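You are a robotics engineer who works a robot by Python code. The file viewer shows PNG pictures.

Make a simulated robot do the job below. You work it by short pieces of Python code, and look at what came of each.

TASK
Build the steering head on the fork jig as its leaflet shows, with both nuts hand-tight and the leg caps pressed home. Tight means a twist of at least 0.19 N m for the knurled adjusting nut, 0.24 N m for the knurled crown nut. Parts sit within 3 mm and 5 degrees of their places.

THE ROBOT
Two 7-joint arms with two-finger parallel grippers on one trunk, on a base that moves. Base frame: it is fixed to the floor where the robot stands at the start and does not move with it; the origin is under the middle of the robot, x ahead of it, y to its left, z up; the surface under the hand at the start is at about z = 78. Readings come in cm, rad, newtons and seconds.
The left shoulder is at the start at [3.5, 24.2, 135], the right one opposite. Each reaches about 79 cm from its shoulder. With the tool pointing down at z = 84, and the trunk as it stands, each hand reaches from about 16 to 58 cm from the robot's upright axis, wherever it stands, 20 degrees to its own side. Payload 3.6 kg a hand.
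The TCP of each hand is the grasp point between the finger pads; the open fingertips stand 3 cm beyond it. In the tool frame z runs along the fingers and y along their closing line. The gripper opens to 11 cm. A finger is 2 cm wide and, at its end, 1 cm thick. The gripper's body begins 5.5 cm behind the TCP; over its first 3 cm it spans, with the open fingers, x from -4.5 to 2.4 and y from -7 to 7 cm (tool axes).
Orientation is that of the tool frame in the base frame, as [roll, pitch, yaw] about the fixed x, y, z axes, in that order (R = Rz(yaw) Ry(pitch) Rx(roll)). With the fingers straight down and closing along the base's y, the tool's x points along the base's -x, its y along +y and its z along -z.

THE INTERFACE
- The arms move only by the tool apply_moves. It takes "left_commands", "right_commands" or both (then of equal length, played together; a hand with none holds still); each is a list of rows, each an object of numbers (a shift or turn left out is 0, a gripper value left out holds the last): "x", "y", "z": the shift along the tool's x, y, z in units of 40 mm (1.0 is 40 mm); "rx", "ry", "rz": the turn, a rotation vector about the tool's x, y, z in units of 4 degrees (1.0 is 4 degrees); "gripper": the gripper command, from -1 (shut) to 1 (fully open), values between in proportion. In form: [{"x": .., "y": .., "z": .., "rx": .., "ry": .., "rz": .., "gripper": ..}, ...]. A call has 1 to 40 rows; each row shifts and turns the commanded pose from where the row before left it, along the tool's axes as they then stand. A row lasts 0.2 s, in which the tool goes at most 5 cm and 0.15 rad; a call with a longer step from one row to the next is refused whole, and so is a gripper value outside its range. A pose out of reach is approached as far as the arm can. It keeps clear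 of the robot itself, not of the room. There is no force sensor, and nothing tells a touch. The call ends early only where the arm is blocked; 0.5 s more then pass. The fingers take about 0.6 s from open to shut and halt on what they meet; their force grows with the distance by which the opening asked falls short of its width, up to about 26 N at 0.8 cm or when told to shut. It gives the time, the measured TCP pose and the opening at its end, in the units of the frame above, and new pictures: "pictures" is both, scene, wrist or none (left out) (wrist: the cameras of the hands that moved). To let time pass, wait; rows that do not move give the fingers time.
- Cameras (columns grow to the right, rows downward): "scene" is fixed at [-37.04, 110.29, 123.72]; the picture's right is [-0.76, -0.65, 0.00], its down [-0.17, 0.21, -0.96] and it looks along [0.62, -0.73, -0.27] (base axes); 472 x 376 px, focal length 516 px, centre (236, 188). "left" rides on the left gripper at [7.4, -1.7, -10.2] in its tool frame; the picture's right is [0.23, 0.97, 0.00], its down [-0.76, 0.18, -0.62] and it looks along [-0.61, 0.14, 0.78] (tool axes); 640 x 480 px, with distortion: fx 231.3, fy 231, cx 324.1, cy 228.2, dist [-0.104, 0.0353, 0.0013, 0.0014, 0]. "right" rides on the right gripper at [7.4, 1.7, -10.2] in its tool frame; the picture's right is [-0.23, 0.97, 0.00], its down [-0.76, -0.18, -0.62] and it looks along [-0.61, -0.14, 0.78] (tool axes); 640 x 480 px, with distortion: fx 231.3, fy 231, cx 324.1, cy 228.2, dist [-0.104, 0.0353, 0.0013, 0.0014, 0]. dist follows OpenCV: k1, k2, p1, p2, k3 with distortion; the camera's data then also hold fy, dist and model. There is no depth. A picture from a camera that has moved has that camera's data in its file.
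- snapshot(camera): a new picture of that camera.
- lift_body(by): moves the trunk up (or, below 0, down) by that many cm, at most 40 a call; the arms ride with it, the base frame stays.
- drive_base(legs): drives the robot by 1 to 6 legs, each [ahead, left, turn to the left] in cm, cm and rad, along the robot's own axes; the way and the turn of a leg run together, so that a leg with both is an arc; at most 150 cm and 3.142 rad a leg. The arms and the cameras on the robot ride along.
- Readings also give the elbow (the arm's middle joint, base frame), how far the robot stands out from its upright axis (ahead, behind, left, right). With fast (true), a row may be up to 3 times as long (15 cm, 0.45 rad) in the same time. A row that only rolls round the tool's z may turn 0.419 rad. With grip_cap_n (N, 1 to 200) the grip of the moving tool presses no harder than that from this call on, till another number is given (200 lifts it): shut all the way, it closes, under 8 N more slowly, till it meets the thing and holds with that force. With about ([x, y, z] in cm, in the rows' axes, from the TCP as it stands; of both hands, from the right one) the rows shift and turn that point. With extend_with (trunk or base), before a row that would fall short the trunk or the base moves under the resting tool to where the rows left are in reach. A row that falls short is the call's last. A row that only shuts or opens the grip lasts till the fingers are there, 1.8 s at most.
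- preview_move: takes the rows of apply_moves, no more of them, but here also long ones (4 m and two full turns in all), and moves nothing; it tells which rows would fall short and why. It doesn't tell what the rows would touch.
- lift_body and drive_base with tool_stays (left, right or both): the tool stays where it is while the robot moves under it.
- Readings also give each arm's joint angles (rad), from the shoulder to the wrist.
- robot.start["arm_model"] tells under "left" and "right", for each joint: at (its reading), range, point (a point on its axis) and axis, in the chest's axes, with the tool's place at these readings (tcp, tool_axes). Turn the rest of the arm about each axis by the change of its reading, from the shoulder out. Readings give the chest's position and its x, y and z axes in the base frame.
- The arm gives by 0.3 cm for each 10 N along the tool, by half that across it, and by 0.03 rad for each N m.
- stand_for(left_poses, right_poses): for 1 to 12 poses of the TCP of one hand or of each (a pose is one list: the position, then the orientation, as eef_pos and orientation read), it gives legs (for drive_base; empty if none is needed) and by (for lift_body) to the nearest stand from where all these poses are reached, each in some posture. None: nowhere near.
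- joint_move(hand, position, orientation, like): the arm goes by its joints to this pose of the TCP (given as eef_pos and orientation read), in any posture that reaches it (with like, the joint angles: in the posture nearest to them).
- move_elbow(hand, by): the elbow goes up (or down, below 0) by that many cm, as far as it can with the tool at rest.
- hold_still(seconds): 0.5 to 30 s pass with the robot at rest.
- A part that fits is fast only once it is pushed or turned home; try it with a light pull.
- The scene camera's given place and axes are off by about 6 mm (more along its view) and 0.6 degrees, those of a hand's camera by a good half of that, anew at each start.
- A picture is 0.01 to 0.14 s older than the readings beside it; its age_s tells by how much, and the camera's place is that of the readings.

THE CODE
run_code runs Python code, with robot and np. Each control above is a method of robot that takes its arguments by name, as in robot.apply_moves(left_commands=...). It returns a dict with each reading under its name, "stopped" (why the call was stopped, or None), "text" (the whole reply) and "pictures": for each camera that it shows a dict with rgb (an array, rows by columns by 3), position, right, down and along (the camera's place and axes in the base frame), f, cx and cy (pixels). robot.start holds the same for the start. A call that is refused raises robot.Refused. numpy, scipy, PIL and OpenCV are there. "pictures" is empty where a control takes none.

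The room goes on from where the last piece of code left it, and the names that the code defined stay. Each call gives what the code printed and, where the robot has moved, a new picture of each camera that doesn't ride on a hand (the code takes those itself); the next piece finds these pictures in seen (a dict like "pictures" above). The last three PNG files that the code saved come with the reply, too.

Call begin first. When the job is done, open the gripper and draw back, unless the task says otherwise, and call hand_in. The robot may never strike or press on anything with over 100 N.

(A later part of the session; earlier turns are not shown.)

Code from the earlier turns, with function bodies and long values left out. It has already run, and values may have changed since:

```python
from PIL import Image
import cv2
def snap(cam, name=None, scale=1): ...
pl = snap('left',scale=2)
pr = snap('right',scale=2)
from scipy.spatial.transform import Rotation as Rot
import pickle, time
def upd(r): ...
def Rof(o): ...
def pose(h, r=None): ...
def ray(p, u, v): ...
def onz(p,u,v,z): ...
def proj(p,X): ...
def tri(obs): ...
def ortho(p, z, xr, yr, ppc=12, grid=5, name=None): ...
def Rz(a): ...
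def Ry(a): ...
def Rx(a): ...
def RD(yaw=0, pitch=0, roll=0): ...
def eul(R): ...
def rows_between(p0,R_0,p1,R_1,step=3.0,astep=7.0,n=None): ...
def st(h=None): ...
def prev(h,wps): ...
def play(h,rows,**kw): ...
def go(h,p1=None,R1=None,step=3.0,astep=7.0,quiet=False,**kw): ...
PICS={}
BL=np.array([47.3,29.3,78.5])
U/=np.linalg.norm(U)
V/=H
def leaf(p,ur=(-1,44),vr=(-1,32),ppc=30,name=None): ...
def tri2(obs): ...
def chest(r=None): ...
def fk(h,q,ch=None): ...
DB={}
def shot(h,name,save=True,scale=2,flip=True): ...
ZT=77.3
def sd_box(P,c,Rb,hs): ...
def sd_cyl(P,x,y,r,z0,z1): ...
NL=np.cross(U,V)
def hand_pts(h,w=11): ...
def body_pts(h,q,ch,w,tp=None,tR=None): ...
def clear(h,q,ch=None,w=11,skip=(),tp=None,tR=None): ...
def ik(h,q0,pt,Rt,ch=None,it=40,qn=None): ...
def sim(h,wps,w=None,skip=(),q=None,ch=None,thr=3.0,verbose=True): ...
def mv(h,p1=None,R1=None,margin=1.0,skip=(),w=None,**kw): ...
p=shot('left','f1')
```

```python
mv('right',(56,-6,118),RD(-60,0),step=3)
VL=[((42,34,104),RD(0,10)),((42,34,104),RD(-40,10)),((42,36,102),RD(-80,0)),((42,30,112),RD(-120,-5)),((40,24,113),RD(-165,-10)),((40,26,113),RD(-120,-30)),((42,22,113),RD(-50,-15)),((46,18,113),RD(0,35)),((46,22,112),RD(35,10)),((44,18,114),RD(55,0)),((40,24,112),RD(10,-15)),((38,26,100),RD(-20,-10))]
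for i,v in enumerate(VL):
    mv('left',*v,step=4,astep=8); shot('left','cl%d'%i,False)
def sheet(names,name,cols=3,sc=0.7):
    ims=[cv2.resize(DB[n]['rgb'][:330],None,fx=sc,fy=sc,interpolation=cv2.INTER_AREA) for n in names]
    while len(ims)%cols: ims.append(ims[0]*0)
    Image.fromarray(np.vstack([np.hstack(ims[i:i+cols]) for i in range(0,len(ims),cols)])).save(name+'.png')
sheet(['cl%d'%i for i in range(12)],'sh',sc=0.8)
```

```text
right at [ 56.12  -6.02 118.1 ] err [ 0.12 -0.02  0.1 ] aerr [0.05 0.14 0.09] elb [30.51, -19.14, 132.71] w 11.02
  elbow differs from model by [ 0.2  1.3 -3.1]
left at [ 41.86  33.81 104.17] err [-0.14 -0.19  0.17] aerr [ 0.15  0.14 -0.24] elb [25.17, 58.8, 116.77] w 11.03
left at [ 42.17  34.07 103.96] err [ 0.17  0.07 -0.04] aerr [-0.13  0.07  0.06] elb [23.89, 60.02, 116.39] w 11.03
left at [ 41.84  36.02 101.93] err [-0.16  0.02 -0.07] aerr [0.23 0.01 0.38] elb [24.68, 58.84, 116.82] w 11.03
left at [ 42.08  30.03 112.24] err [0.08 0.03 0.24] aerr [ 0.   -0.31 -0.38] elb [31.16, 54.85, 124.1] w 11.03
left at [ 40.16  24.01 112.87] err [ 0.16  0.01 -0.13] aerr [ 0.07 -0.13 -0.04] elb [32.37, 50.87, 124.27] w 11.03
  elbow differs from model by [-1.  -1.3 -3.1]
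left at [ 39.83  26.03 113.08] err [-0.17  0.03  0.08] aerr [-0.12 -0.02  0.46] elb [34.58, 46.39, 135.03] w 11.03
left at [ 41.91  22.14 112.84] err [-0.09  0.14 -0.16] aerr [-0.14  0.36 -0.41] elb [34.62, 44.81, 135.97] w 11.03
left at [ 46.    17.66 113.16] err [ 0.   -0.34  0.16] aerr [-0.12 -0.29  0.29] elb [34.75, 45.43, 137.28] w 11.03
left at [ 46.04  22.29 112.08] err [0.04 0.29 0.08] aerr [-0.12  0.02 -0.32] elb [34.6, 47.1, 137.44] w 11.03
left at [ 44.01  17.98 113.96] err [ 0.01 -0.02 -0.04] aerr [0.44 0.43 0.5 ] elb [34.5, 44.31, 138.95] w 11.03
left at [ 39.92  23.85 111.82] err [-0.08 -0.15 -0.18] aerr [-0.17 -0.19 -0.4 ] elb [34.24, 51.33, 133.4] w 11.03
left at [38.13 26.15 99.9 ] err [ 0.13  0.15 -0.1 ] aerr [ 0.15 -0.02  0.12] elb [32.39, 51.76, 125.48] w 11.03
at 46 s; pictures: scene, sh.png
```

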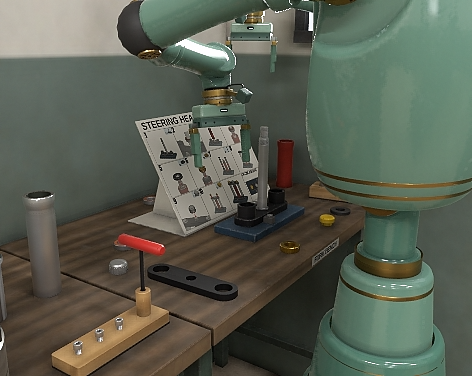

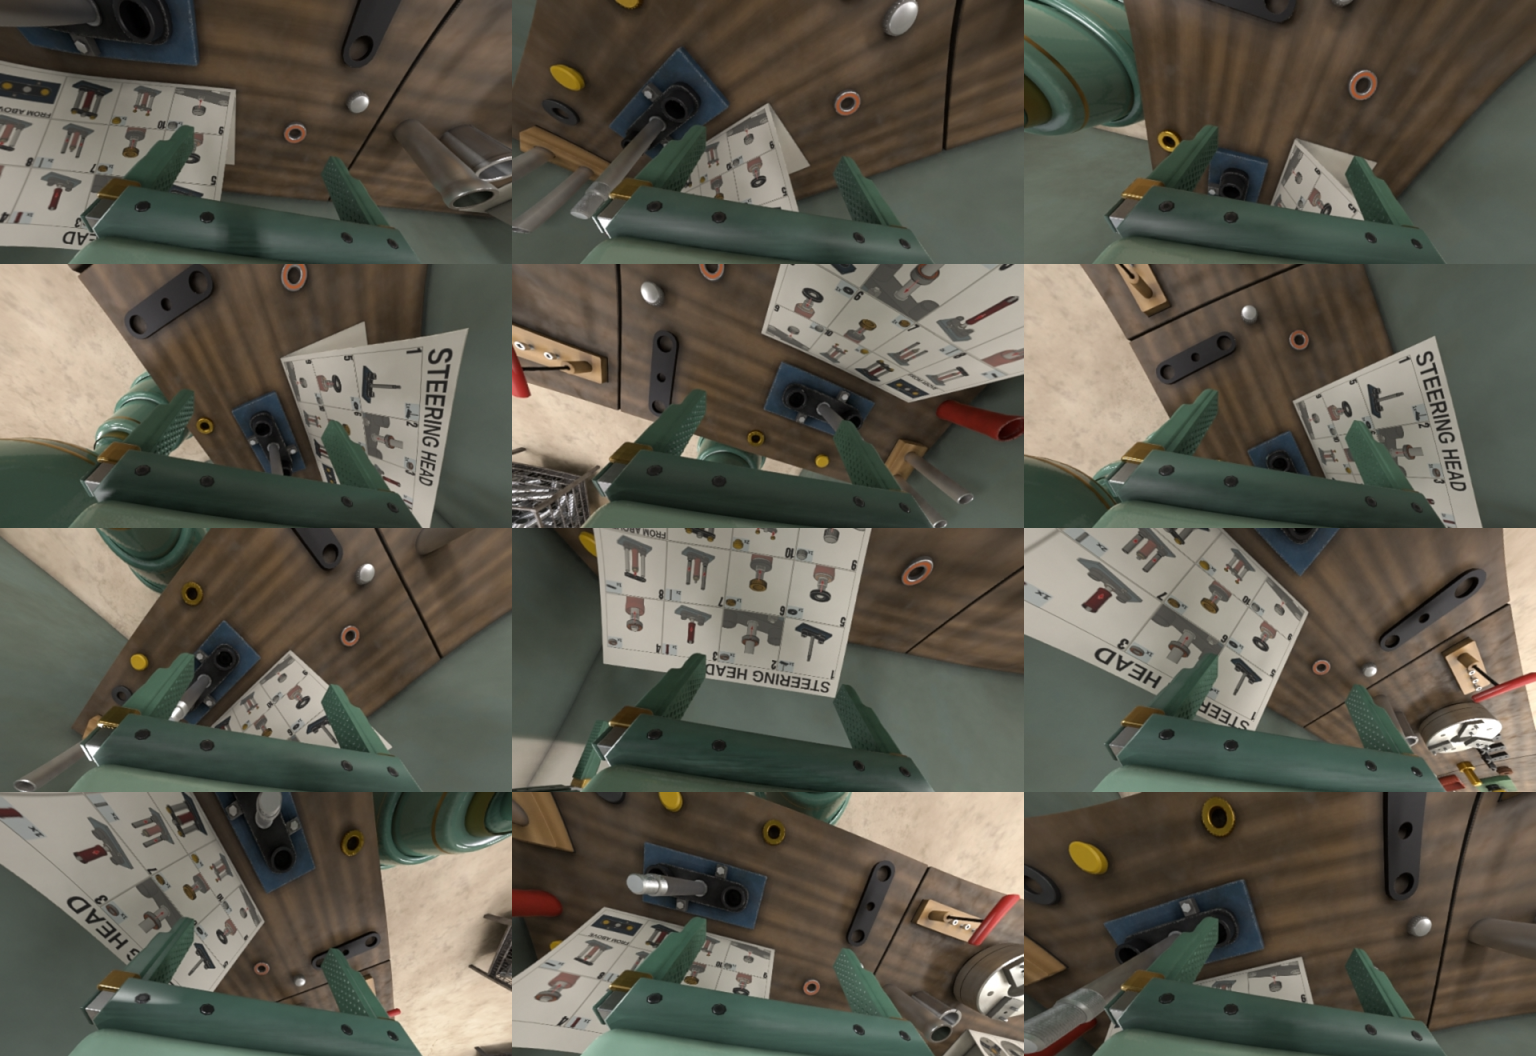

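```python
for n,pp in [('pl',pl),('a1',PICS['a1']),('a2',PICS['a2']),('a3',PICS['a3']),('a4',PICS['a4'])]:
    pass
# nominal hand-eye from stored pictures
def camR(p): return np.stack([p['right'],p['down'],p['along']],1)
for n in ['cl0','cl3','cl7','s2']:
    p=DB[n]; print(p['tR'].T@(p['position']-p['tp']), (p['tR'].T@camR(p)).T.round(4).tolist())
GM={}
m=np.ones((480,640),np.uint8)
cv2.fillPoly(m,[np.array([(0,400),(95,300),(95,265),(118,232),(150,212),(190,170),(228,151),(248,153),(248,190),(220,236),(420,268),(396,218),(412,190),(426,190),(456,222),(492,278),(504,282),(542,345),(640,440),(640,480),(0,480)])],0)
GM['left']=m
m=np.ones((480,640),np.uint8)
cv2.fillPoly(m,[np.array([(60,480),(80,440),(138,345),(155,295),(178,280),(208,228),(234,196),(252,196),(262,222),(242,280),(440,246),(407,192),(407,160),(430,158),(466,182),(510,232),(534,252),(540,300),(640,405),(640,480)])],0)
GM['right']=m
leaf(DB['cl7'],name='l1')
im=ortho(DB['cl10'],ZT,(15,65),(-20,70),ppc=14,grid=0).astype(np.float32).mean(2)
hp=cv2.GaussianBlur(im,(0,0),1.5)-cv2.GaussianBlur(im,(0,0),15)
Image.fromarray(np.clip(128+hp*10,0,255).astype(np.uint8)).save('o1.png')
```

```text
[  7.197  -1.884 -10.289] [[0.2277, 0.9738, -0.0016], [-0.7613, 0.1771, -0.6239], [-0.6072, 0.1433, 0.7816]]
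[  7.46   -1.585 -10.268] [[0.2265, 0.9739, 0.0001], [-0.762, 0.1772, -0.6228], [-0.6067, 0.141, 0.7823]]
[  7.192  -1.689 -10.122] [[0.2262, 0.974, 0.0019], [-0.762, 0.1783, -0.6227], [-0.6069, 0.1394, 0.7825]]
[  7.228   1.759 -10.182] [[-0.2275, 0.9739, 0.0004], [-0.7618, -0.1777, -0.623], [-0.6065, -0.1421, 0.7823]]
at 46 s; pictures: l1.png, o1.png
```

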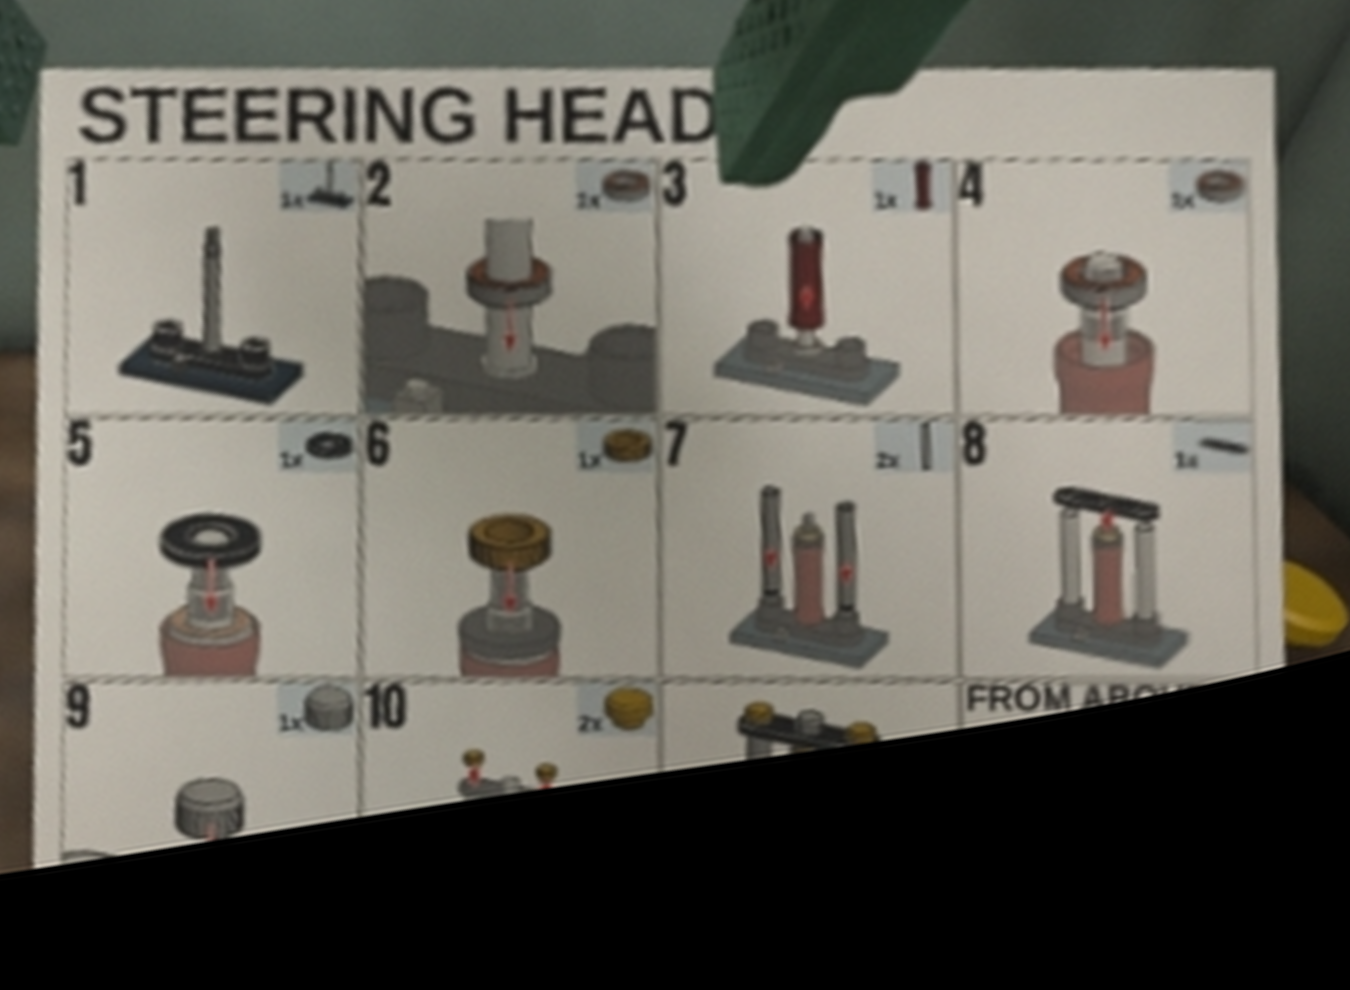

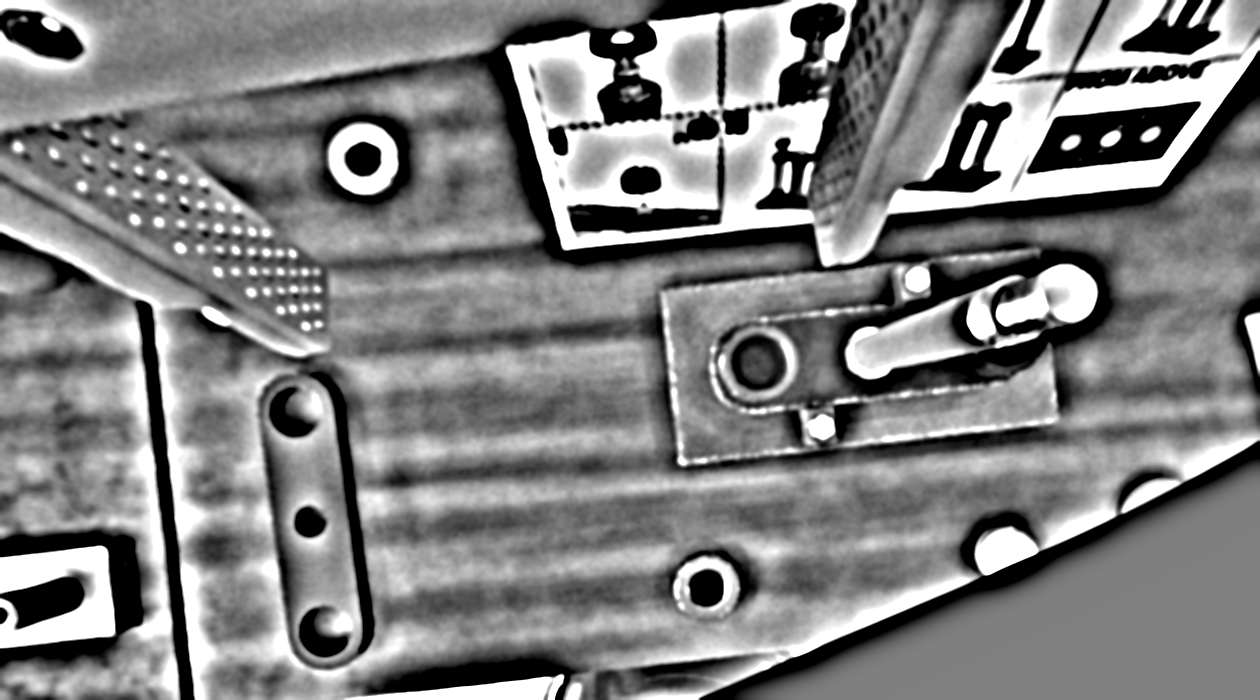

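```python
for i in range(3):
    p=robot.snapshot(camera='left')['pictures']['left']; print(p['position'],p['along'])
print(DB['cl11']['position'],DB['cl11']['along'])
print(pose('left')[0])
for i in range(3):
    r=robot.hold_still(seconds=0.5); p=robot.snapshot(camera='left')['pictures']['left']; tp,tR=pose('left',r); print(tp,r['left_orientation'],p['position'],tR.T@(p['position']-tp))
for i in range(3):
    r=upd(robot.apply_moves(left_commands=[{}],pictures='wrist')); p=r['pictures']['left']; tp,tR=pose('left',r); print(tp,r['left_orientation'],p['position'],tR.T@(p['position']-tp))
print(np.array([DB['cl%d'%i]['tR'].T@(DB['cl%d'%i]['position']-DB['cl%d'%i]['tp']) for i in range(12)]))
print(np.array([VL[i][1].T@(DB['cl%d'%i]['position']-VL[i][0]) for i in range(12)]))
```

```text
[ 32.64  26.41 111.36] [ 0.481 -0.022 -0.877]
[ 32.64  26.41 111.36] [ 0.481 -0.022 -0.877]
[ 32.64  26.41 111.36] [ 0.481 -0.022 -0.877]
[ 32.64  26.41 111.36] [ 0.481 -0.022 -0.877]
[38.13 26.15 99.9 ]
[38.09 26.12 99.92] [3.138, -0.177, 2.798] [ 32.58  26.4  111.36] [  7.214  -1.555 -10.337]
[38.1  26.12 99.93] [3.138, -0.177, 2.798] [ 32.59  26.4  111.37] [  7.214  -1.555 -10.337]
[38.1  26.12 99.93] [3.138, -0.177, 2.798] [ 32.59  26.4  111.37] [  7.214  -1.555 -10.337]
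[38.1  26.12 99.93] [3.138, -0.177, 2.798] [ 32.59  26.4  111.37] [  7.214  -1.555 -10.337]
[38.1  26.12 99.93] [3.138, -0.177, 2.798] [ 32.59  26.4  111.37] [  7.214  -1.555 -10.337]
[38.1  26.12 99.93] [3.138, -0.177, 2.798] [ 32.59  26.4  111.37] [  7.214  -1.555 -10.337]
[[  7.197  -1.884 -10.289]
 [  7.18   -1.544 -10.354]
 [  7.373  -1.335 -10.251]
 [  7.46   -1.585 -10.268]
 [  7.482  -1.703 -10.333]
 [  7.487  -1.498 -10.174]
 [  7.28   -1.683 -10.504]
 [  7.192  -1.689 -10.122]
 [  7.175  -1.897 -10.103]
 [  7.241  -2.054 -10.367]
 [  7.297  -1.76  -10.33 ]
 [  7.167  -1.593 -10.375]]
[[  7.288  -2.06  -10.495]
 [  7.106  -1.368 -10.3  ]
 [  7.37   -1.544 -10.21 ]
 [  7.528  -1.538 -10.514]
 [  7.59   -1.66  -10.197]
 [  7.48   -1.689 -10.265]
 [  7.389  -1.555 -10.33 ]
 [  7.143  -2.08  -10.214]
 [  6.959  -1.62  -10.163]
 [  7.253  -2.247 -10.29 ]
 [  7.394  -1.822 -10.111]
 [  7.071  -1.448 -10.288]]
at 48 s; pictures: scene
```

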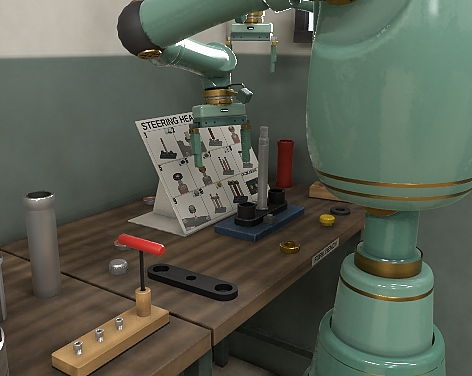

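```python
from scipy.optimize import least_squares
from scipy.sparse import lil_matrix
for n,pp in [('pl',pl),('a1',PICS['a1']),('a2',PICS['a2']),('a3',PICS['a3']),('a4',PICS['a4'])]:
    DB[n]=dict(pp,h='left',w=11)
DB['pr']=dict(pr,h='right',w=11)
def withpose(p,c,R):
    q=dict(p); q['position']=c; q['right'],q['down'],q['along']=R[:,0],R[:,1],R[:,2]; return q
def orthoR(R):
    u,s,vt=np.linalg.svd(R); return u@vt
def gray(p):
    if 'g' not in p: p['g']=np.log(p['rgb'].astype(np.float32).mean(2)+25)
    return p['g']
PPC=14
def patch(p,X,e1,e2,half,mask=None):
    n=int(round(half*PPC)); a=np.arange(-n,n+1)/PPC
    B,A=np.meshgrid(a,a,indexing='ij')
    uv=proj(p,X+A[...,None]*e1+B[...,None]*e2).astype(np.float32)
    if uv[...,0].min()<1 or uv[...,1].min()<1 or uv[...,0].max()>638 or uv[...,1].max()>478: return None
    m=p.get('mask',GM[p['h']])
    if cv2.remap(m,uv[...,0],uv[...,1],cv2.INTER_NEAREST).min()==0: return None
    im=cv2.remap(gray(p),uv[...,0],uv[...,1],cv2.INTER_CUBIC)
    return cv2.GaussianBlur(im,(0,0),1.0)
def match(p,f,search=0.9,thr=0.85):
    d=f['X']-p['position']; nrm=np.cross(f['e1'],f['e2'])
    if abs(d@nrm)/np.linalg.norm(d)<0.33: return None
    if patch(p,f['X'],f['e1'],f['e2'],f['half']+0.15) is None: return None
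    q=dict(p); q['mask']=np.ones((480,640),np.uint8); q['g']=gray(p)
    im=patch(q,f['X'],f['e1'],f['e2'],f['half']+search)
    if im is None: return None
    c=cv2.matchTemplate(im,f['T'],cv2.TM_CCOEFF_NORMED); _,mx,_,(j,i)=cv2.minMaxLoc(c)
    if mx<thr or i in(0,c.shape[0]-1) or j in(0,c.shape[1]-1): return None
    g=np.array([c[i,j+1]-c[i,j-1],c[i+1,j]-c[i-1,j]])/2
    Hh=np.array([[c[i,j+1]+c[i,j-1]-2*mx,(c[i+1,j+1]+c[i-1,j-1]-c[i+1,j-1]-c[i-1,j+1])/4],[0,c[i+1,j]+c[i-1,j]-2*mx]]); Hh[1,0]=Hh[0,1]
    s=-np.linalg.solve(Hh,g)
    if np.abs(s).max()>1: return None
    o=(np.array([j,i])+s-(c.shape[0]-1)/2)/PPC
    return proj(p,f['X']+o[0]*f['e1']+o[1]*f['e2'])
FE=[]
for ref in ['cl7','cl0','cl8','cl4','pl']:
    p=DB[ref]; im=leaf(p,(0,42),(0,30),ppc=PPC).mean(2).astype(np.float32)
    cs=cv2.goodFeaturesToTrack(cv2.GaussianBlur(im,(0,0),1.5),200,0.02,PPC*1.5,blockSize=15).reshape(-1,2)
    for c in cs:
        a,b=c[0]/PPC,30-c[1]/PPC
        if not(1.5<a<40 and 1.5<b<28.5): continue
        if any(f['pl'] and np.hypot(a-f['ab'][0],b-f['ab'][1])<1.9 for f in FE): continue
        X=BL+a*U+b*V; T=patch(p,X,U,V,1.3)
        if T is not None and T.std()>0.06: FE.append(dict(X=X,ab=np.array([a,b]),e1=U,e2=V,T=T,half=1.3,pl=True,ref=ref))
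print(len(FE))
ex,ey=np.array([1.,0,0]),np.array([0,1.,0])
p=DB['cl10']
def addf(name,p,x,y,z,half):
    X=onz(p,*proj(p,[x,y,ZT]),z); T=patch(p,X,ex,ey,half)
    FE.append(dict(X=X,e1=ex,e2=ey,T=T,half=half,pl=False,ref='cl10',name=name)); print(name,X,T is None)
def o2w(c,r): return 65-r/14,70-c/14
addf('b1',p,*o2w(362,159),78.2,2.3); addf('boltA',p,*o2w(821,427),82.3,0.9); addf('boltB',p,*o2w(917,279),82.3,0.9)
addf('brass',p,*o2w(706,588),78.5,2.2); addf('hole',p,*o2w(310,522),78.4,1.5)
FE=[f for f in FE if f['T'] is not None]
LV=['pl','a1','a2','a3','a4','s1','f1']+['cl%d'%i for i in range(12)]
OBS=[]
for vi,n in enumerate(LV):
    k=0
    for fi,f in enumerate(FE):
        uv=match(DB[n],f,thr=0.85 if f['pl'] else 0.75)
        if uv is not None: OBS.append((vi,fi,uv)); k+=1
    print(n,k,end='; ')
```

```text
96
b1 [53.294 43.694 78.2  ] False
boltA [34.645 12.444 82.3  ] False
boltB [44.076  6.328 82.3  ] False
brass [23.332 19.619 78.5  ] False
hole [27.906 47.221 78.4  ] False
pl 43; a1 42; a2 39; a3 30; a4 10; s1 13; f1 2; cl0 45; cl1 22; cl2 8; cl3 39; cl4 68; cl5 37; cl6 24; cl7 65; cl8 47; cl9 51; cl10 30; cl11 4;
at 48 s; pictures: none, as the robot has not moved
```

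```python
def bundle(views,OBS,sp=0.08,sa=0.12,verbose=True):
    nv=len(views); hs=['left','right']
    off=[];k=12+3+6*nv
    for f in FE: off.append(k); k+=2 if f['pl'] else 3
    x0=np.zeros(k)
    for f,o in zip(FE,off):
        if f['pl']: x0[o:o+2]=f['ab']
        else: x0[o:o+3]=f['X']
    byv=[[(fi,uv) for v,fi,uv in OBS if v==vi] for vi in range(nv)]
    FI=[np.array([a for a,b in L],int) for L in byv]; UV=[np.array([b for a,b in L]).reshape(-1,2) for L in byv]
    ispl=np.array([f['pl'] for f in FE]); off=np.array(off)
    def feats(x):
        a=x[off];b=x[off+1]
        Xp=BL+a[:,None]*U+b[:,None]*V+(x[12]+x[13]*(a-20)/20+x[14]*(b-15)/15)[:,None]*NL
        Xn=np.stack([a,b,x[np.minimum(off+2,k-1)]],1)
        return np.where(ispl[:,None],Xp,Xn)
    def cam(x,vi):
        p=DB[views[vi]]; R=orthoR(camR(p)); hi=6*hs.index(p['h']); d=x[15+6*vi:21+6*vi]
        return p['position']+R@x[hi:hi+3]+d[:3], Rot.from_rotvec(np.radians(d[3:])).as_matrix()@R@Rot.from_rotvec(np.radians(x[hi+3:hi+6])).as_matrix()
    def res(x):
        X=feats(x); out=[]
        for vi in range(nv):
            if len(FI[vi]):
                r=(proj(withpose(DB[views[vi]],*cam(x,vi)),X[FI[vi]])-UV[vi])/0.25
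                r=r/(1+(r**2).sum(1,keepdims=True)/9)**0.25; out.append(r.ravel())
        out.append((x[15:15+6*nv].reshape(-1,6)/[sp,sp,sp,sa,sa,sa]).ravel())
        out.append(x[:12]/0.4); out.append((x[off[0]:]-x0[off[0]:])/5)
        return np.concatenate(out)
    x=x0.copy()
    for it in range(8):
        r=res(x); J=np.stack([(res(x+1e-4*np.eye(k)[j])-r)/1e-4 for j in range(k)],1)
        dx=np.linalg.solve(J.T@J+1e-6*np.eye(k),-J.T@r); x+=dx
        if np.abs(dx).max()<2e-3: break
    C=np.linalg.inv(J.T@J+1e-6*np.eye(k)); X=feats(x)
    if verbose:
        print('handeye L',x[:6],'sd',np.sqrt(np.diag(C))[:6]); print('handeye R',x[6:12],'sd',np.sqrt(np.diag(C))[6:12]); print('plane',x[12:15])
        for vi in range(nv):
            r=proj(withpose(DB[views[vi]],*cam(x,vi)),X[FI[vi]])-UV[vi] if len(FI[vi]) else np.zeros((1,2))
            print(views[vi],len(FI[vi]),'med %.2f'%np.median(np.linalg.norm(r,axis=1)),x[15+6*vi:21+6*vi].round(2))
        for f,Xi in zip(FE,X):
            if not f['pl']: print(f['name'],Xi)
    return x,X,[cam(x,vi) for vi in range(nv)]
t=time.time(); xb,XF,CAMS=bundle(LV,OBS); print(time.time()-t)
```

```text
handeye L [-0.121  0.129 -0.06  -0.082 -0.176 -0.027] sd [0.035 0.058 0.071 0.051 0.064 0.075]
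handeye R [0. 0. 0. 0. 0. 0.] sd [0.4 0.4 0.4 0.4 0.4 0.4]
plane [-0.171  0.145 -0.345]
pl 43 med 0.06 [ 0.02 -0.02  0.02  0.01 -0.05 -0.04]
a1 42 med 0.05 [-0.03 -0.05 -0.01  0.1  -0.02 -0.12]
a2 39 med 0.06 [-0.    0.05  0.04  0.08  0.06 -0.03]
a3 30 med 0.05 [-0.01  0.    0.05  0.02 -0.03 -0.19]
a4 10 med 0.69 [-0.05 -0.04  0.01 -0.08  0.11 -0.07]
s1 13 med 0.07 [-0.02 -0.04 -0.07 -0.01  0.1  -0.07]
f1 2 med 0.13 [ 0.02  0.04 -0.02  0.07 -0.04  0.01]
cl0 45 med 0.06 [ 0.06  0.07 -0.05 -0.03  0.01  0.01]
cl1 22 med 0.19 [ 0.   -0.08 -0.13 -0.03  0.09  0.41]
cl2 8 med 0.86 [-0.03 -0.05 -0.01 -0.04  0.03 -0.04]
cl3 39 med 2.89 [ 0.09  0.11  0.1  -0.07  0.05  0.09]
cl4 68 med 2.13 [ 0.03  0.05  0.11 -0.04 -0.03 -0.01]
cl5 37 med 1.67 [ 0.02  0.02  0.05 -0.06 -0.08 -0.01]
cl6 24 med 0.14 [ 0.02 -0.09 -0.1   0.04  0.02 -0.04]
cl7 65 med 0.06 [-0.02  0.05  0.09  0.21  0.13 -0.1 ]
cl8 47 med 0.05 [-0.06  0.01  0.11  0.07  0.02 -0.01]
cl9 51 med 0.07 [-0.09 -0.   -0.1   0.02 -0.08  0.05]
cl10 30 med 0.07 [ 0.04 -0.02 -0.04 -0.15 -0.11  0.21]
cl11 4 med 0.16 [-0.   -0.02 -0.05 -0.03 -0.02  0.05]
b1 [53.28  42.953 79.083]
boltA [35.003 12.05  81.983]
boltB [44.596  5.867 81.988]
brass [23.918 19.291 79.29 ]
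hole [28.357 46.325 79.233]
8.065218925476074
at 48 s; pictures: none, as the robot has not moved
```

```python
ims=[]
for n in ['cl3','cl4','cl5','cl2']:
    vi=LV.index(n); q=withpose(DB[n],*CAMS[vi]); im=DB[n]['rgb'][:320].copy()
    for v,fi,uv in OBS:
        if v==vi:
            d=proj(q,XF[fi])-uv
            cv2.line(im,tuple(uv.astype(int).tolist()),tuple((uv+d*5).astype(int).tolist()),(255,0,0),1); cv2.circle(im,tuple(uv.astype(int).tolist()),1,(0,255,0),-1)
    ims.append(im)
Image.fromarray(np.vstack([np.hstack(ims[:2]),np.hstack(ims[2:])])).save('sh.png')
```

```text
at 48 s; pictures: sh.png
```

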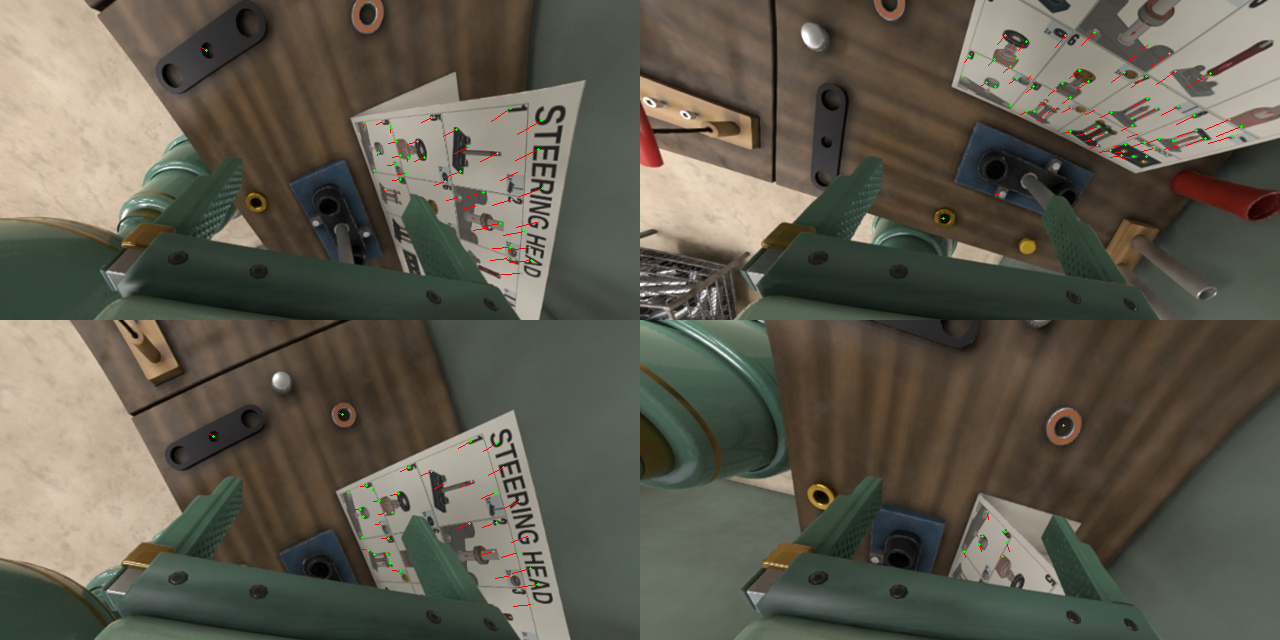

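```python
def bundle(views,OBS,sp=0.08,sa=0.12,verbose=True):
    nv=len(views); hs=['left','right']
    off=[];k=12+3+6*nv
    for f in FE: off.append(k); k+=2 if f['pl'] else 3
    x0=np.zeros(k)
    for f,o in zip(FE,off):
        if f['pl']: x0[o:o+2]=f['ab']
        else: x0[o:o+3]=f['X']
    byv=[[(fi,uv) for v,fi,uv in OBS if v==vi] for vi in range(nv)]
    FI=[np.array([a for a,b in L],int) for L in byv]; UV=[np.array([b for a,b in L]).reshape(-1,2) for L in byv]
    ispl=np.array([f['pl'] for f in FE]); off=np.array(off); RR=[orthoR(camR(DB[n])) for n in views]
    def feats(x):
        a=x[off];b=x[off+1]
        Xp=BL+a[:,None]*U+b[:,None]*V+(x[12]+x[13]*(a-20)/20+x[14]*(b-15)/15)[:,None]*NL
        Xn=np.stack([a,b,x[np.minimum(off+2,k-1)]],1)
        return np.where(ispl[:,None],Xp,Xn)
    def cam(x,vi):
        p=DB[views[vi]]; R=RR[vi]; hi=6*hs.index(p['h']); d=x[15+6*vi:21+6*vi]
        return p['position']+R@x[hi:hi+3]+d[:3], cv2.Rodrigues(np.radians(d[3:]))[0]@R@cv2.Rodrigues(np.radians(x[hi+3:hi+6]))[0]
    sig=np.concatenate([np.where(ispl[FI[vi]],0.15,0.35) for vi in range(nv)]); no=len(sig)
    def res(x):
        X=feats(x); out=[]
        for vi in range(nv):
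            if len(FI[vi]): out.append(proj(withpose(DB[views[vi]],*cam(x,vi)),X[FI[vi]])-UV[vi])
        out=[(np.vstack(out)/sig[:,None]).ravel()]
        out.append((x[15:15+6*nv].reshape(-1,6)/[sp,sp,sp,sa,sa,sa]).ravel())
        out.append(x[:12]/0.4); out.append((x[off[0]:]-x0[off[0]:])/5)
        return np.concatenate(out)
    x=x0.copy(); I=np.eye(k)
    for it in range(12):
        r=res(x)
        if it<4: J=np.stack([(res(x+1e-4*I[j])-r)/1e-4 for j in range(k)],1)
        w=np.ones(len(r))
        if it>=2: w[:2*no]=np.repeat(1/(1+(r[:2*no].reshape(-1,2)**2).sum(1)/6),2)
        A=J.T@(J*w[:,None])+1e-6*I; dx=np.linalg.solve(A,-J.T@(w*r)); x+=dx
    C=np.linalg.inv(A); X=feats(x)
    if verbose:
        print('handeye L',x[:6],'sd',np.sqrt(np.diag(C))[:6]); print('handeye R',x[6:12],'sd',np.sqrt(np.diag(C))[6:12]); print('plane',x[12:15])
        for vi in range(nv):
            r=proj(withpose(DB[views[vi]],*cam(x,vi)),X[FI[vi]])-UV[vi] if len(FI[vi]) else np.zeros((1,2))
            print(views[vi],len(FI[vi]),'med %.2f'%np.median(np.linalg.norm(r,axis=1)),x[15+6*vi:21+6*vi].round(2))
        for f,Xi in zip(FE,X):
            if not f['pl']: print(f['name'],Xi)
    return x,X,[cam(x,vi) for vi in range(nv)]
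xb,XF,CAMS=bundle(LV,OBS)
```

```text
handeye L [-0.129  0.244  0.058  0.075 -0.224 -0.056] sd [0.029 0.052 0.067 0.041 0.058 0.071]
handeye R [0. 0. 0. 0. 0. 0.] sd [0.4 0.4 0.4 0.4 0.4 0.4]
plane [-0.274  0.111 -0.394]
pl 43 med 0.05 [ 0.02 -0.01  0.06  0.   -0.06 -0.03]
a1 42 med 0.05 [-0.02 -0.05 -0.03  0.09  0.01 -0.07]
a2 39 med 0.05 [0.01 0.05 0.03 0.07 0.11 0.02]
a3 30 med 0.04 [ 0.02  0.02  0.05  0.   -0.   -0.12]
a4 10 med 0.09 [-0.04 -0.03 -0.   -0.1   0.14 -0.05]
s1 13 med 0.05 [-0.02 -0.03 -0.05 -0.04  0.07 -0.08]
f1 2 med 0.15 [ 0.03  0.02  0.    0.02 -0.06  0.02]
cl0 45 med 0.05 [ 0.07  0.08 -0.05 -0.04  0.03  0.02]
cl1 22 med 0.10 [-0.   -0.06 -0.14 -0.05  0.06  0.52]
cl2 8 med 0.07 [-0.01 -0.02  0.03 -0.03  0.01 -0.02]
cl3 39 med 0.05 [ 0.03  0.05 -0.01  0.02  0.02 -0.05]
cl4 68 med 0.05 [ 0.02  0.07 -0.02 -0.01  0.01 -0.07]
cl5 37 med 0.05 [-0.02  0.03 -0.06  0.02 -0.08 -0.16]
cl6 24 med 0.07 [ 0.06 -0.06 -0.06  0.04 -0.05 -0.01]
cl7 65 med 0.05 [-0.01  0.09  0.09  0.15  0.16 -0.08]
cl8 47 med 0.04 [-0.06 -0.04  0.14  0.1   0.02 -0.  ]
cl9 51 med 0.07 [-0.09 -0.11 -0.02  0.09 -0.09  0.07]
cl10 30 med 0.07 [ 0.01  0.01  0.05 -0.17 -0.18  0.2 ]
cl11 4 med 0.14 [ 0.01 -0.01  0.   -0.03 -0.05  0.04]
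b1 [53.323 42.911 79.08 ]
boltA [35.088 12.023 82.   ]
boltB [44.678  5.836 81.999]
brass [23.998 19.262 79.332]
hole [28.454 46.248 79.304]
at 48 s; pictures: none, as the robot has not moved
```

```python
idx=[LV.index('cl%d'%i) for i in range(12)]
Ct=[CAMS[i] for i in idx]; P=[DB['cl%d'%i] for i in range(12)]
Rm=Rot.from_matrix([p['tR'].T@c[1] for p,c in zip(P,Ct)]); HR=Rm.mean().as_matrix()
Ht=np.mean([p['tR'].T@(c[0]-p['tp']) for p,c in zip(P,Ct)],0)
print(Ht,HR.T)
T=[(c[0]-c[1]@HR.T@Ht, c[1]@HR.T) for c in Ct]
def rv(R): return np.degrees(Rot.from_matrix(R).as_rotvec())
for i in range(12):
    s='%2d read-true %s %s'%(i,(P[i]['tp']-T[i][0]).round(2),rv(P[i]['tR']@T[i][1].T).round(2))
    if i:
        # commanded step in the tool frame applied to the previous true pose
        dp=P[i-1]['tR'].T@(np.array(VL[i][0])-P[i-1]['tp']); dR=P[i-1]['tR'].T@VL[i][1]
        s+='  step-true %s %s'%((T[i-1][0]+T[i-1][1]@dp-T[i][0]).round(2),rv(T[i-1][1]@dR@T[i][1].T).round(2))
    print(s, P[i]['age_s'])
```

```text
[  7.046  -1.756 -10.392] [[ 0.226  0.974  0.004]
 [-0.762  0.179 -0.623]
 [-0.607  0.138  0.783]]
 0 read-true [-0.16  0.1   0.03] [-0.04 -0.03 -0.07] 0.092
 1 read-true [-0.18 -0.03  0.06] [ 0.1  -0.15 -0.48]  step-true [-0.19 -0.2   0.07] [ 0.28 -0.19 -0.47] 0.103
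 2 read-true [-0.32 -0.1  -0.  ] [ 0.08 -0.01 -0.  ]  step-true [-0.  -0.1  0. ] [-0.25  0.13  0.09] 0.079
 3 read-true [-0.19 -0.16  0.02] [-0.08 -0.02  0.09]  step-true [ 0.06 -0.08 -0.21] [-0.17  0.3   0.47] 0.088
 4 read-true [-0.17 -0.14 -0.06] [ 0.03 -0.03  0.05]  step-true [-0.16  0.02  0.04] [0.04 0.12 0.  ] 0.097
 5 read-true [-0.24 -0.12  0.06] [0.01 0.01 0.3 ]  step-true [ 0.11 -0.01  0.04] [ 0.1   0.06 -0.21] 0.105
 6 read-true [-0.09  0.12 -0.14] [ 0.01 -0.07  0.01]  step-true [ 0.22  0.09 -0.04] [ 0.13 -0.44  0.12] 0.093
 7 read-true [-0.16 -0.05  0.02] [-0.08 -0.19  0.2 ]  step-true [-0.07  0.17 -0.  ] [ 0.03  0.17 -0.1 ] 0.083
 8 read-true [-0.17  0.1   0.01] [-0.15 -0.06 -0.03]  step-true [-0.04 -0.14 -0.08] [0.06 0.11 0.09] 0.076
 9 read-true [-0.26  0.26 -0.07] [-0.13 -0.01  0.1 ]  step-true [-0.1   0.18 -0.05] [-0.42 -0.38 -0.37] 0.104
10 read-true [-0.07  0.07 -0.1 ] [ 0.06  0.22 -0.13]  step-true [ 0.28 -0.03  0.16] [0.35 0.42 0.18] 0.096
11 read-true [-0.15 -0.03 -0.06] [ 0.05 -0.12 -0.08]  step-true [-0.16 -0.26  0.14] [-0.15 -0.32 -0.07] 0.075
at 48 s; pictures: none, as the robot has not moved
```

```python
A=np.vstack([np.hstack([p['tR'],np.eye(3)]) for p in P])
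for nm,b in [('given',np.concatenate([p['position']-p['tp'] for p in P])),('true',np.concatenate([c[0]-p['tp'] for p,c in zip(P,Ct)]))]:
    x=np.linalg.lstsq(A,b,rcond=None)[0]; print(nm,x,(A@x-b).reshape(-1,3).std(0))
    A2=np.vstack([A,[0,0,0,0,0,3]]); x=np.linalg.lstsq(A2,np.r_[b,0],rcond=None)[0]; print(nm,x,(A@x-b).reshape(-1,3).std(0))
    if nm=='given': print((A@x-b).reshape(-1,3))
print(Rot.from_matrix([p['tR'].T@orthoR(camR(p)) for p in P]).mean().as_matrix().T)
for p in P: print(rv(p['tR'].T@orthoR(camR(p))@HR.T).round(2),end=' ')
```

```text
given [  7.387  -1.743 -10.26    0.232  -0.01    0.048] [0.09  0.059 0.08 ]
given [  7.389  -1.745 -10.303   0.237  -0.007   0.004] [0.092 0.058 0.079]
[[ 0.046  0.133 -0.015]
 [-0.043 -0.035 -0.083]
 [-0.17  -0.065  0.055]
 [ 0.062  0.011  0.031]
 [ 0.143  0.012 -0.042]
 [-0.052 -0.014  0.066]
 [ 0.088  0.075 -0.161]
 [-0.028 -0.064  0.037]
 [-0.052 -0.021  0.164]
 [-0.102  0.047 -0.057]
 [ 0.14  -0.008  0.001]
 [-0.032 -0.071 -0.029]]
true [  7.139  -1.814 -10.367   0.232  -0.009   0.043] [0.073 0.086 0.059]
true [  7.141  -1.816 -10.406   0.236  -0.006   0.003] [0.074 0.085 0.059]
[[ 0.227  0.974 -0.   ]
 [-0.762  0.177 -0.623]
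 [-0.607  0.141  0.782]]
[-0.32 -0.02 -0.13] [-0.12  0.01 -0.08] [-0.21 -0.07 -0.12] [-0.2   0.02 -0.06] [-0.24 -0.05 -0.12] [-0.25 -0.09  0.06] [-0.11  0.01 -0.06] [-0.1   0.01 -0.04] [-0.29 -0.02 -0.12] [-0.32 -0.01  0.07] [-0.34 -0.09 -0.05] [-0.14  0.13 -0.12]
at 48 s; pictures: none, as the robot has not moved
```

```python
HE={'left':xb[:6].copy(),'right':np.zeros(6)}
HT={'left':(np.array([7.14,-1.81,-10.38]),HR)}
def fix(p):
    R=orthoR(camR(p)); x=HE[p['h']]
    return withpose(p,p['position']+R@x[:3],R@cv2.Rodrigues(np.radians(x[3:]))[0])
def look(h,name,save=False,wait=0.5):
    if wait: upd(robot.hold_still(seconds=wait))
    return shot(h,name,save)
VL2=[((44,14,112),RD(0,0)),((46,11,112),RD(0,15)),((40,12,111),RD(-45,0)),((41,6,111),RD(-90,0)),((36,8,111),RD(-140,0))]
q=None
for v in VL2: q,e,b=sim('left',[v],q=q,thr=5)
```

```text
sim left ikerr 0.00 q [ 1.56 -0.02 -1.63  1.31  2.1  -1.81  1.91] elb [ 34.6  41.3 133.2] {('stem', 'finger'): 2.4}
sim left ikerr 0.00 q [ 1.58 -0.1  -1.68  1.33  1.82 -1.72  1.99] elb [ 34.3  39.  133.5] {}
sim left ikerr 0.00 q [ 1.49 -0.05 -1.59  1.42  2.05 -1.87  1.28] elb [ 34.3  40.4 131.2] {('stem', 'finger'): 4.6}
sim left ikerr 0.00 q [ 1.4  -0.28 -1.46  1.1   1.97 -1.99  0.44] elb [ 32.2  33.5 129.2] {}
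sim left ikerr 0.01 q [ 1.32 -0.18 -1.42  1.41  1.98 -2.13 -0.16] elb [ 32.6  36.6 126.7] {}
at 48 s; pictures: none, as the robot has not moved
```

```python
mv('left',(39,26,112),RD(-10,0))
for i,v in enumerate(VL2):
    mv('left',*v,step=3,astep=8); look('left','cs%d'%i)
sheet(['cs%d'%i for i in range(5)],'sh',cols=2,sc=1.0)
```

```text
left at [ 38.96  25.98 112.13] err [-0.04 -0.02  0.13] aerr [-0.39 -0.34 -0.23] elb [33.23, 54.62, 133.43] w 11.03
left at [ 44.13  13.93 111.87] err [ 0.13 -0.07 -0.13] aerr [0.43 0.57 0.09] elb [34.67, 41.25, 133.25] w 11.03
left at [ 45.7   11.28 111.96] err [-0.3   0.28 -0.04] aerr [ 0.03 -0.01  0.1 ] elb [34.13, 39.2, 133.72] w 11.03
left at [ 40.02  11.79 111.  ] err [ 0.02 -0.21  0.  ] aerr [-0.1  -0.15 -0.13] elb [34.2, 40.22, 131.25] w 11.03
left at [ 41.24   5.85 110.99] err [ 0.24 -0.15 -0.01] aerr [ 0.17  0.03 -0.16] elb [32.15, 33.17, 129.43] w 11.03
left at [ 35.9    8.11 111.07] err [-0.1   0.11  0.07] aerr [-0.14 -0.34 -0.01] elb [32.58, 36.5, 126.63] w 11.03
at 59 s; pictures: scene, sh.png
```

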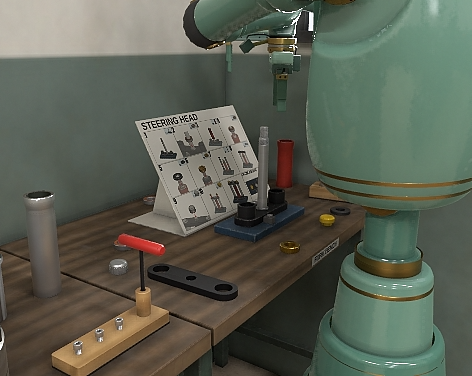

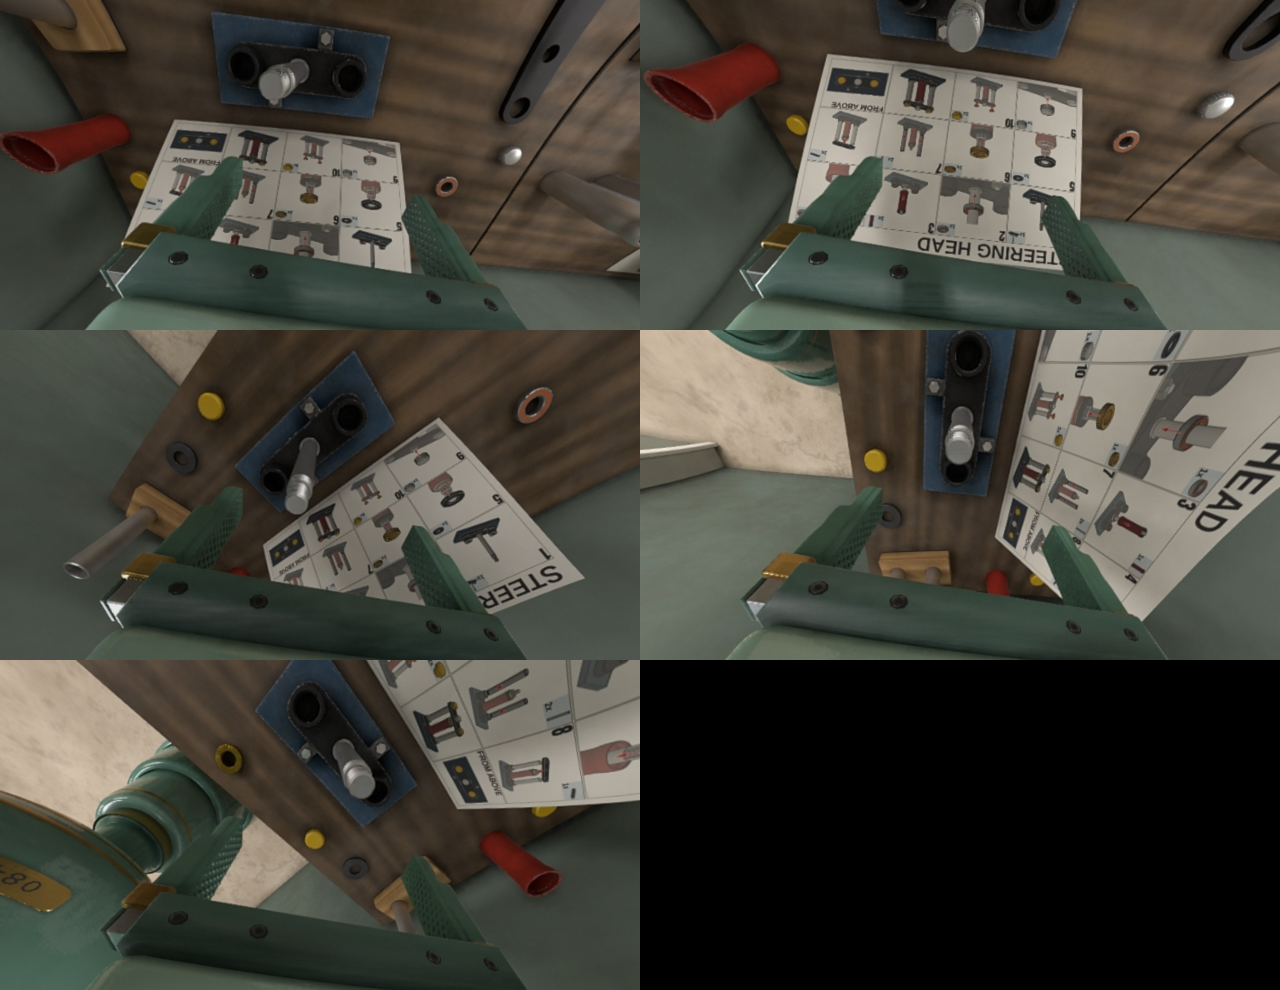

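```python
mv('left',(38,20,112),RD(-80,10),step=3,astep=8)
mv('left',(39,15,106),RD(-85,50),step=3,astep=8); look('left','cs5',True)
mv('left',(38,20,94),RD(-80,35),step=3,astep=8); look('left','cs6',True)
mv('left',(36,40,110),RD(-40,10),step=4,astep=8)
VR=[((46,2,113),RD(-20,10)),((44,10,113),RD(-10,0)),((42,8,113),RD(-60,0)),((42,4,112),RD(-100,0)),((40,4,113),RD(-150,0)),((40,4,113),RD(-195,-10)),((42,2,113),RD(-240,0)),((44,0,113),RD(-290,10)),((46,2,113),RD(-330,20))]
q=None
for v in VR: q,e,b=sim('right',[v],q=q,thr=5)
```

```text
left at [ 38.08  20.08 111.81] err [ 0.08  0.08 -0.19] aerr [ 0.21  0.   -0.13] elb [33.51, 51.82, 127.21] w 11.03
left at [ 39.01  14.88 106.28] err [ 0.01 -0.12  0.28] aerr [ 0.03  0.06 -0.42] elb [24.3, 54.65, 113.34] w 11.03
left at [38.06 19.94 93.84] err [ 0.06 -0.06 -0.16] aerr [-0.27  0.17 -0.17] elb [21.12, 55.3, 111.34] w 11.03
left at [ 35.98  39.96 110.03] err [-0.02 -0.04  0.03] aerr [ 0.02 -0.2   0.34] elb [21.86, 68.41, 124.98] w 11.03
sim right ikerr 0.00 q [ 1.38  0.72 -1.38  1.88 -2.57  2.02 -2.34] elb [ 28.3 -21.8 129.5] {}
sim right ikerr 0.00 q [ 1.4   0.51 -1.38  1.76 -2.45  2.08 -2.44] elb [ 31.6 -16.  129.3] {}
sim right ikerr 0.01 q [ 1.27  0.56 -1.23  1.88 -2.62  2.25 -1.67] elb [ 30.  -17.8 126.4] {}
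sim right ikerr 0.01 q [ 1.13  0.64 -1.09  1.91 -2.76  2.35 -1.14] elb [ 27.6 -20.1 123.9] {}
sim right ikerr 0.01 q [ 1.1   0.65 -1.03  2.   -2.83  2.46 -0.29] elb [ 27.1 -20.4 123.2] {}
sim right ikerr 0.00 q [ 1.17  0.7  -1.17  2.12 -2.83  2.31  0.69] elb [ 27.1 -21.6 125. ] {}
sim right ikerr 0.02 q [ 1.09  0.67 -1.    1.93 -2.84  2.46  1.18] elb [ 26.7 -21.  123.3] {}
sim right ikerr 0.00 q [ 0.9   0.69 -0.72  1.91 -2.84  2.38  1.93] elb [ 24.1 -21.8 120. ] {}
sim right ikerr 0.00 q [ 0.89  0.71 -0.78  2.01 -2.84  2.08  2.86] elb [ 23.6 -22.2 119.9] {}
at 67 s; pictures: scene, cs5.png, cs6.png
```

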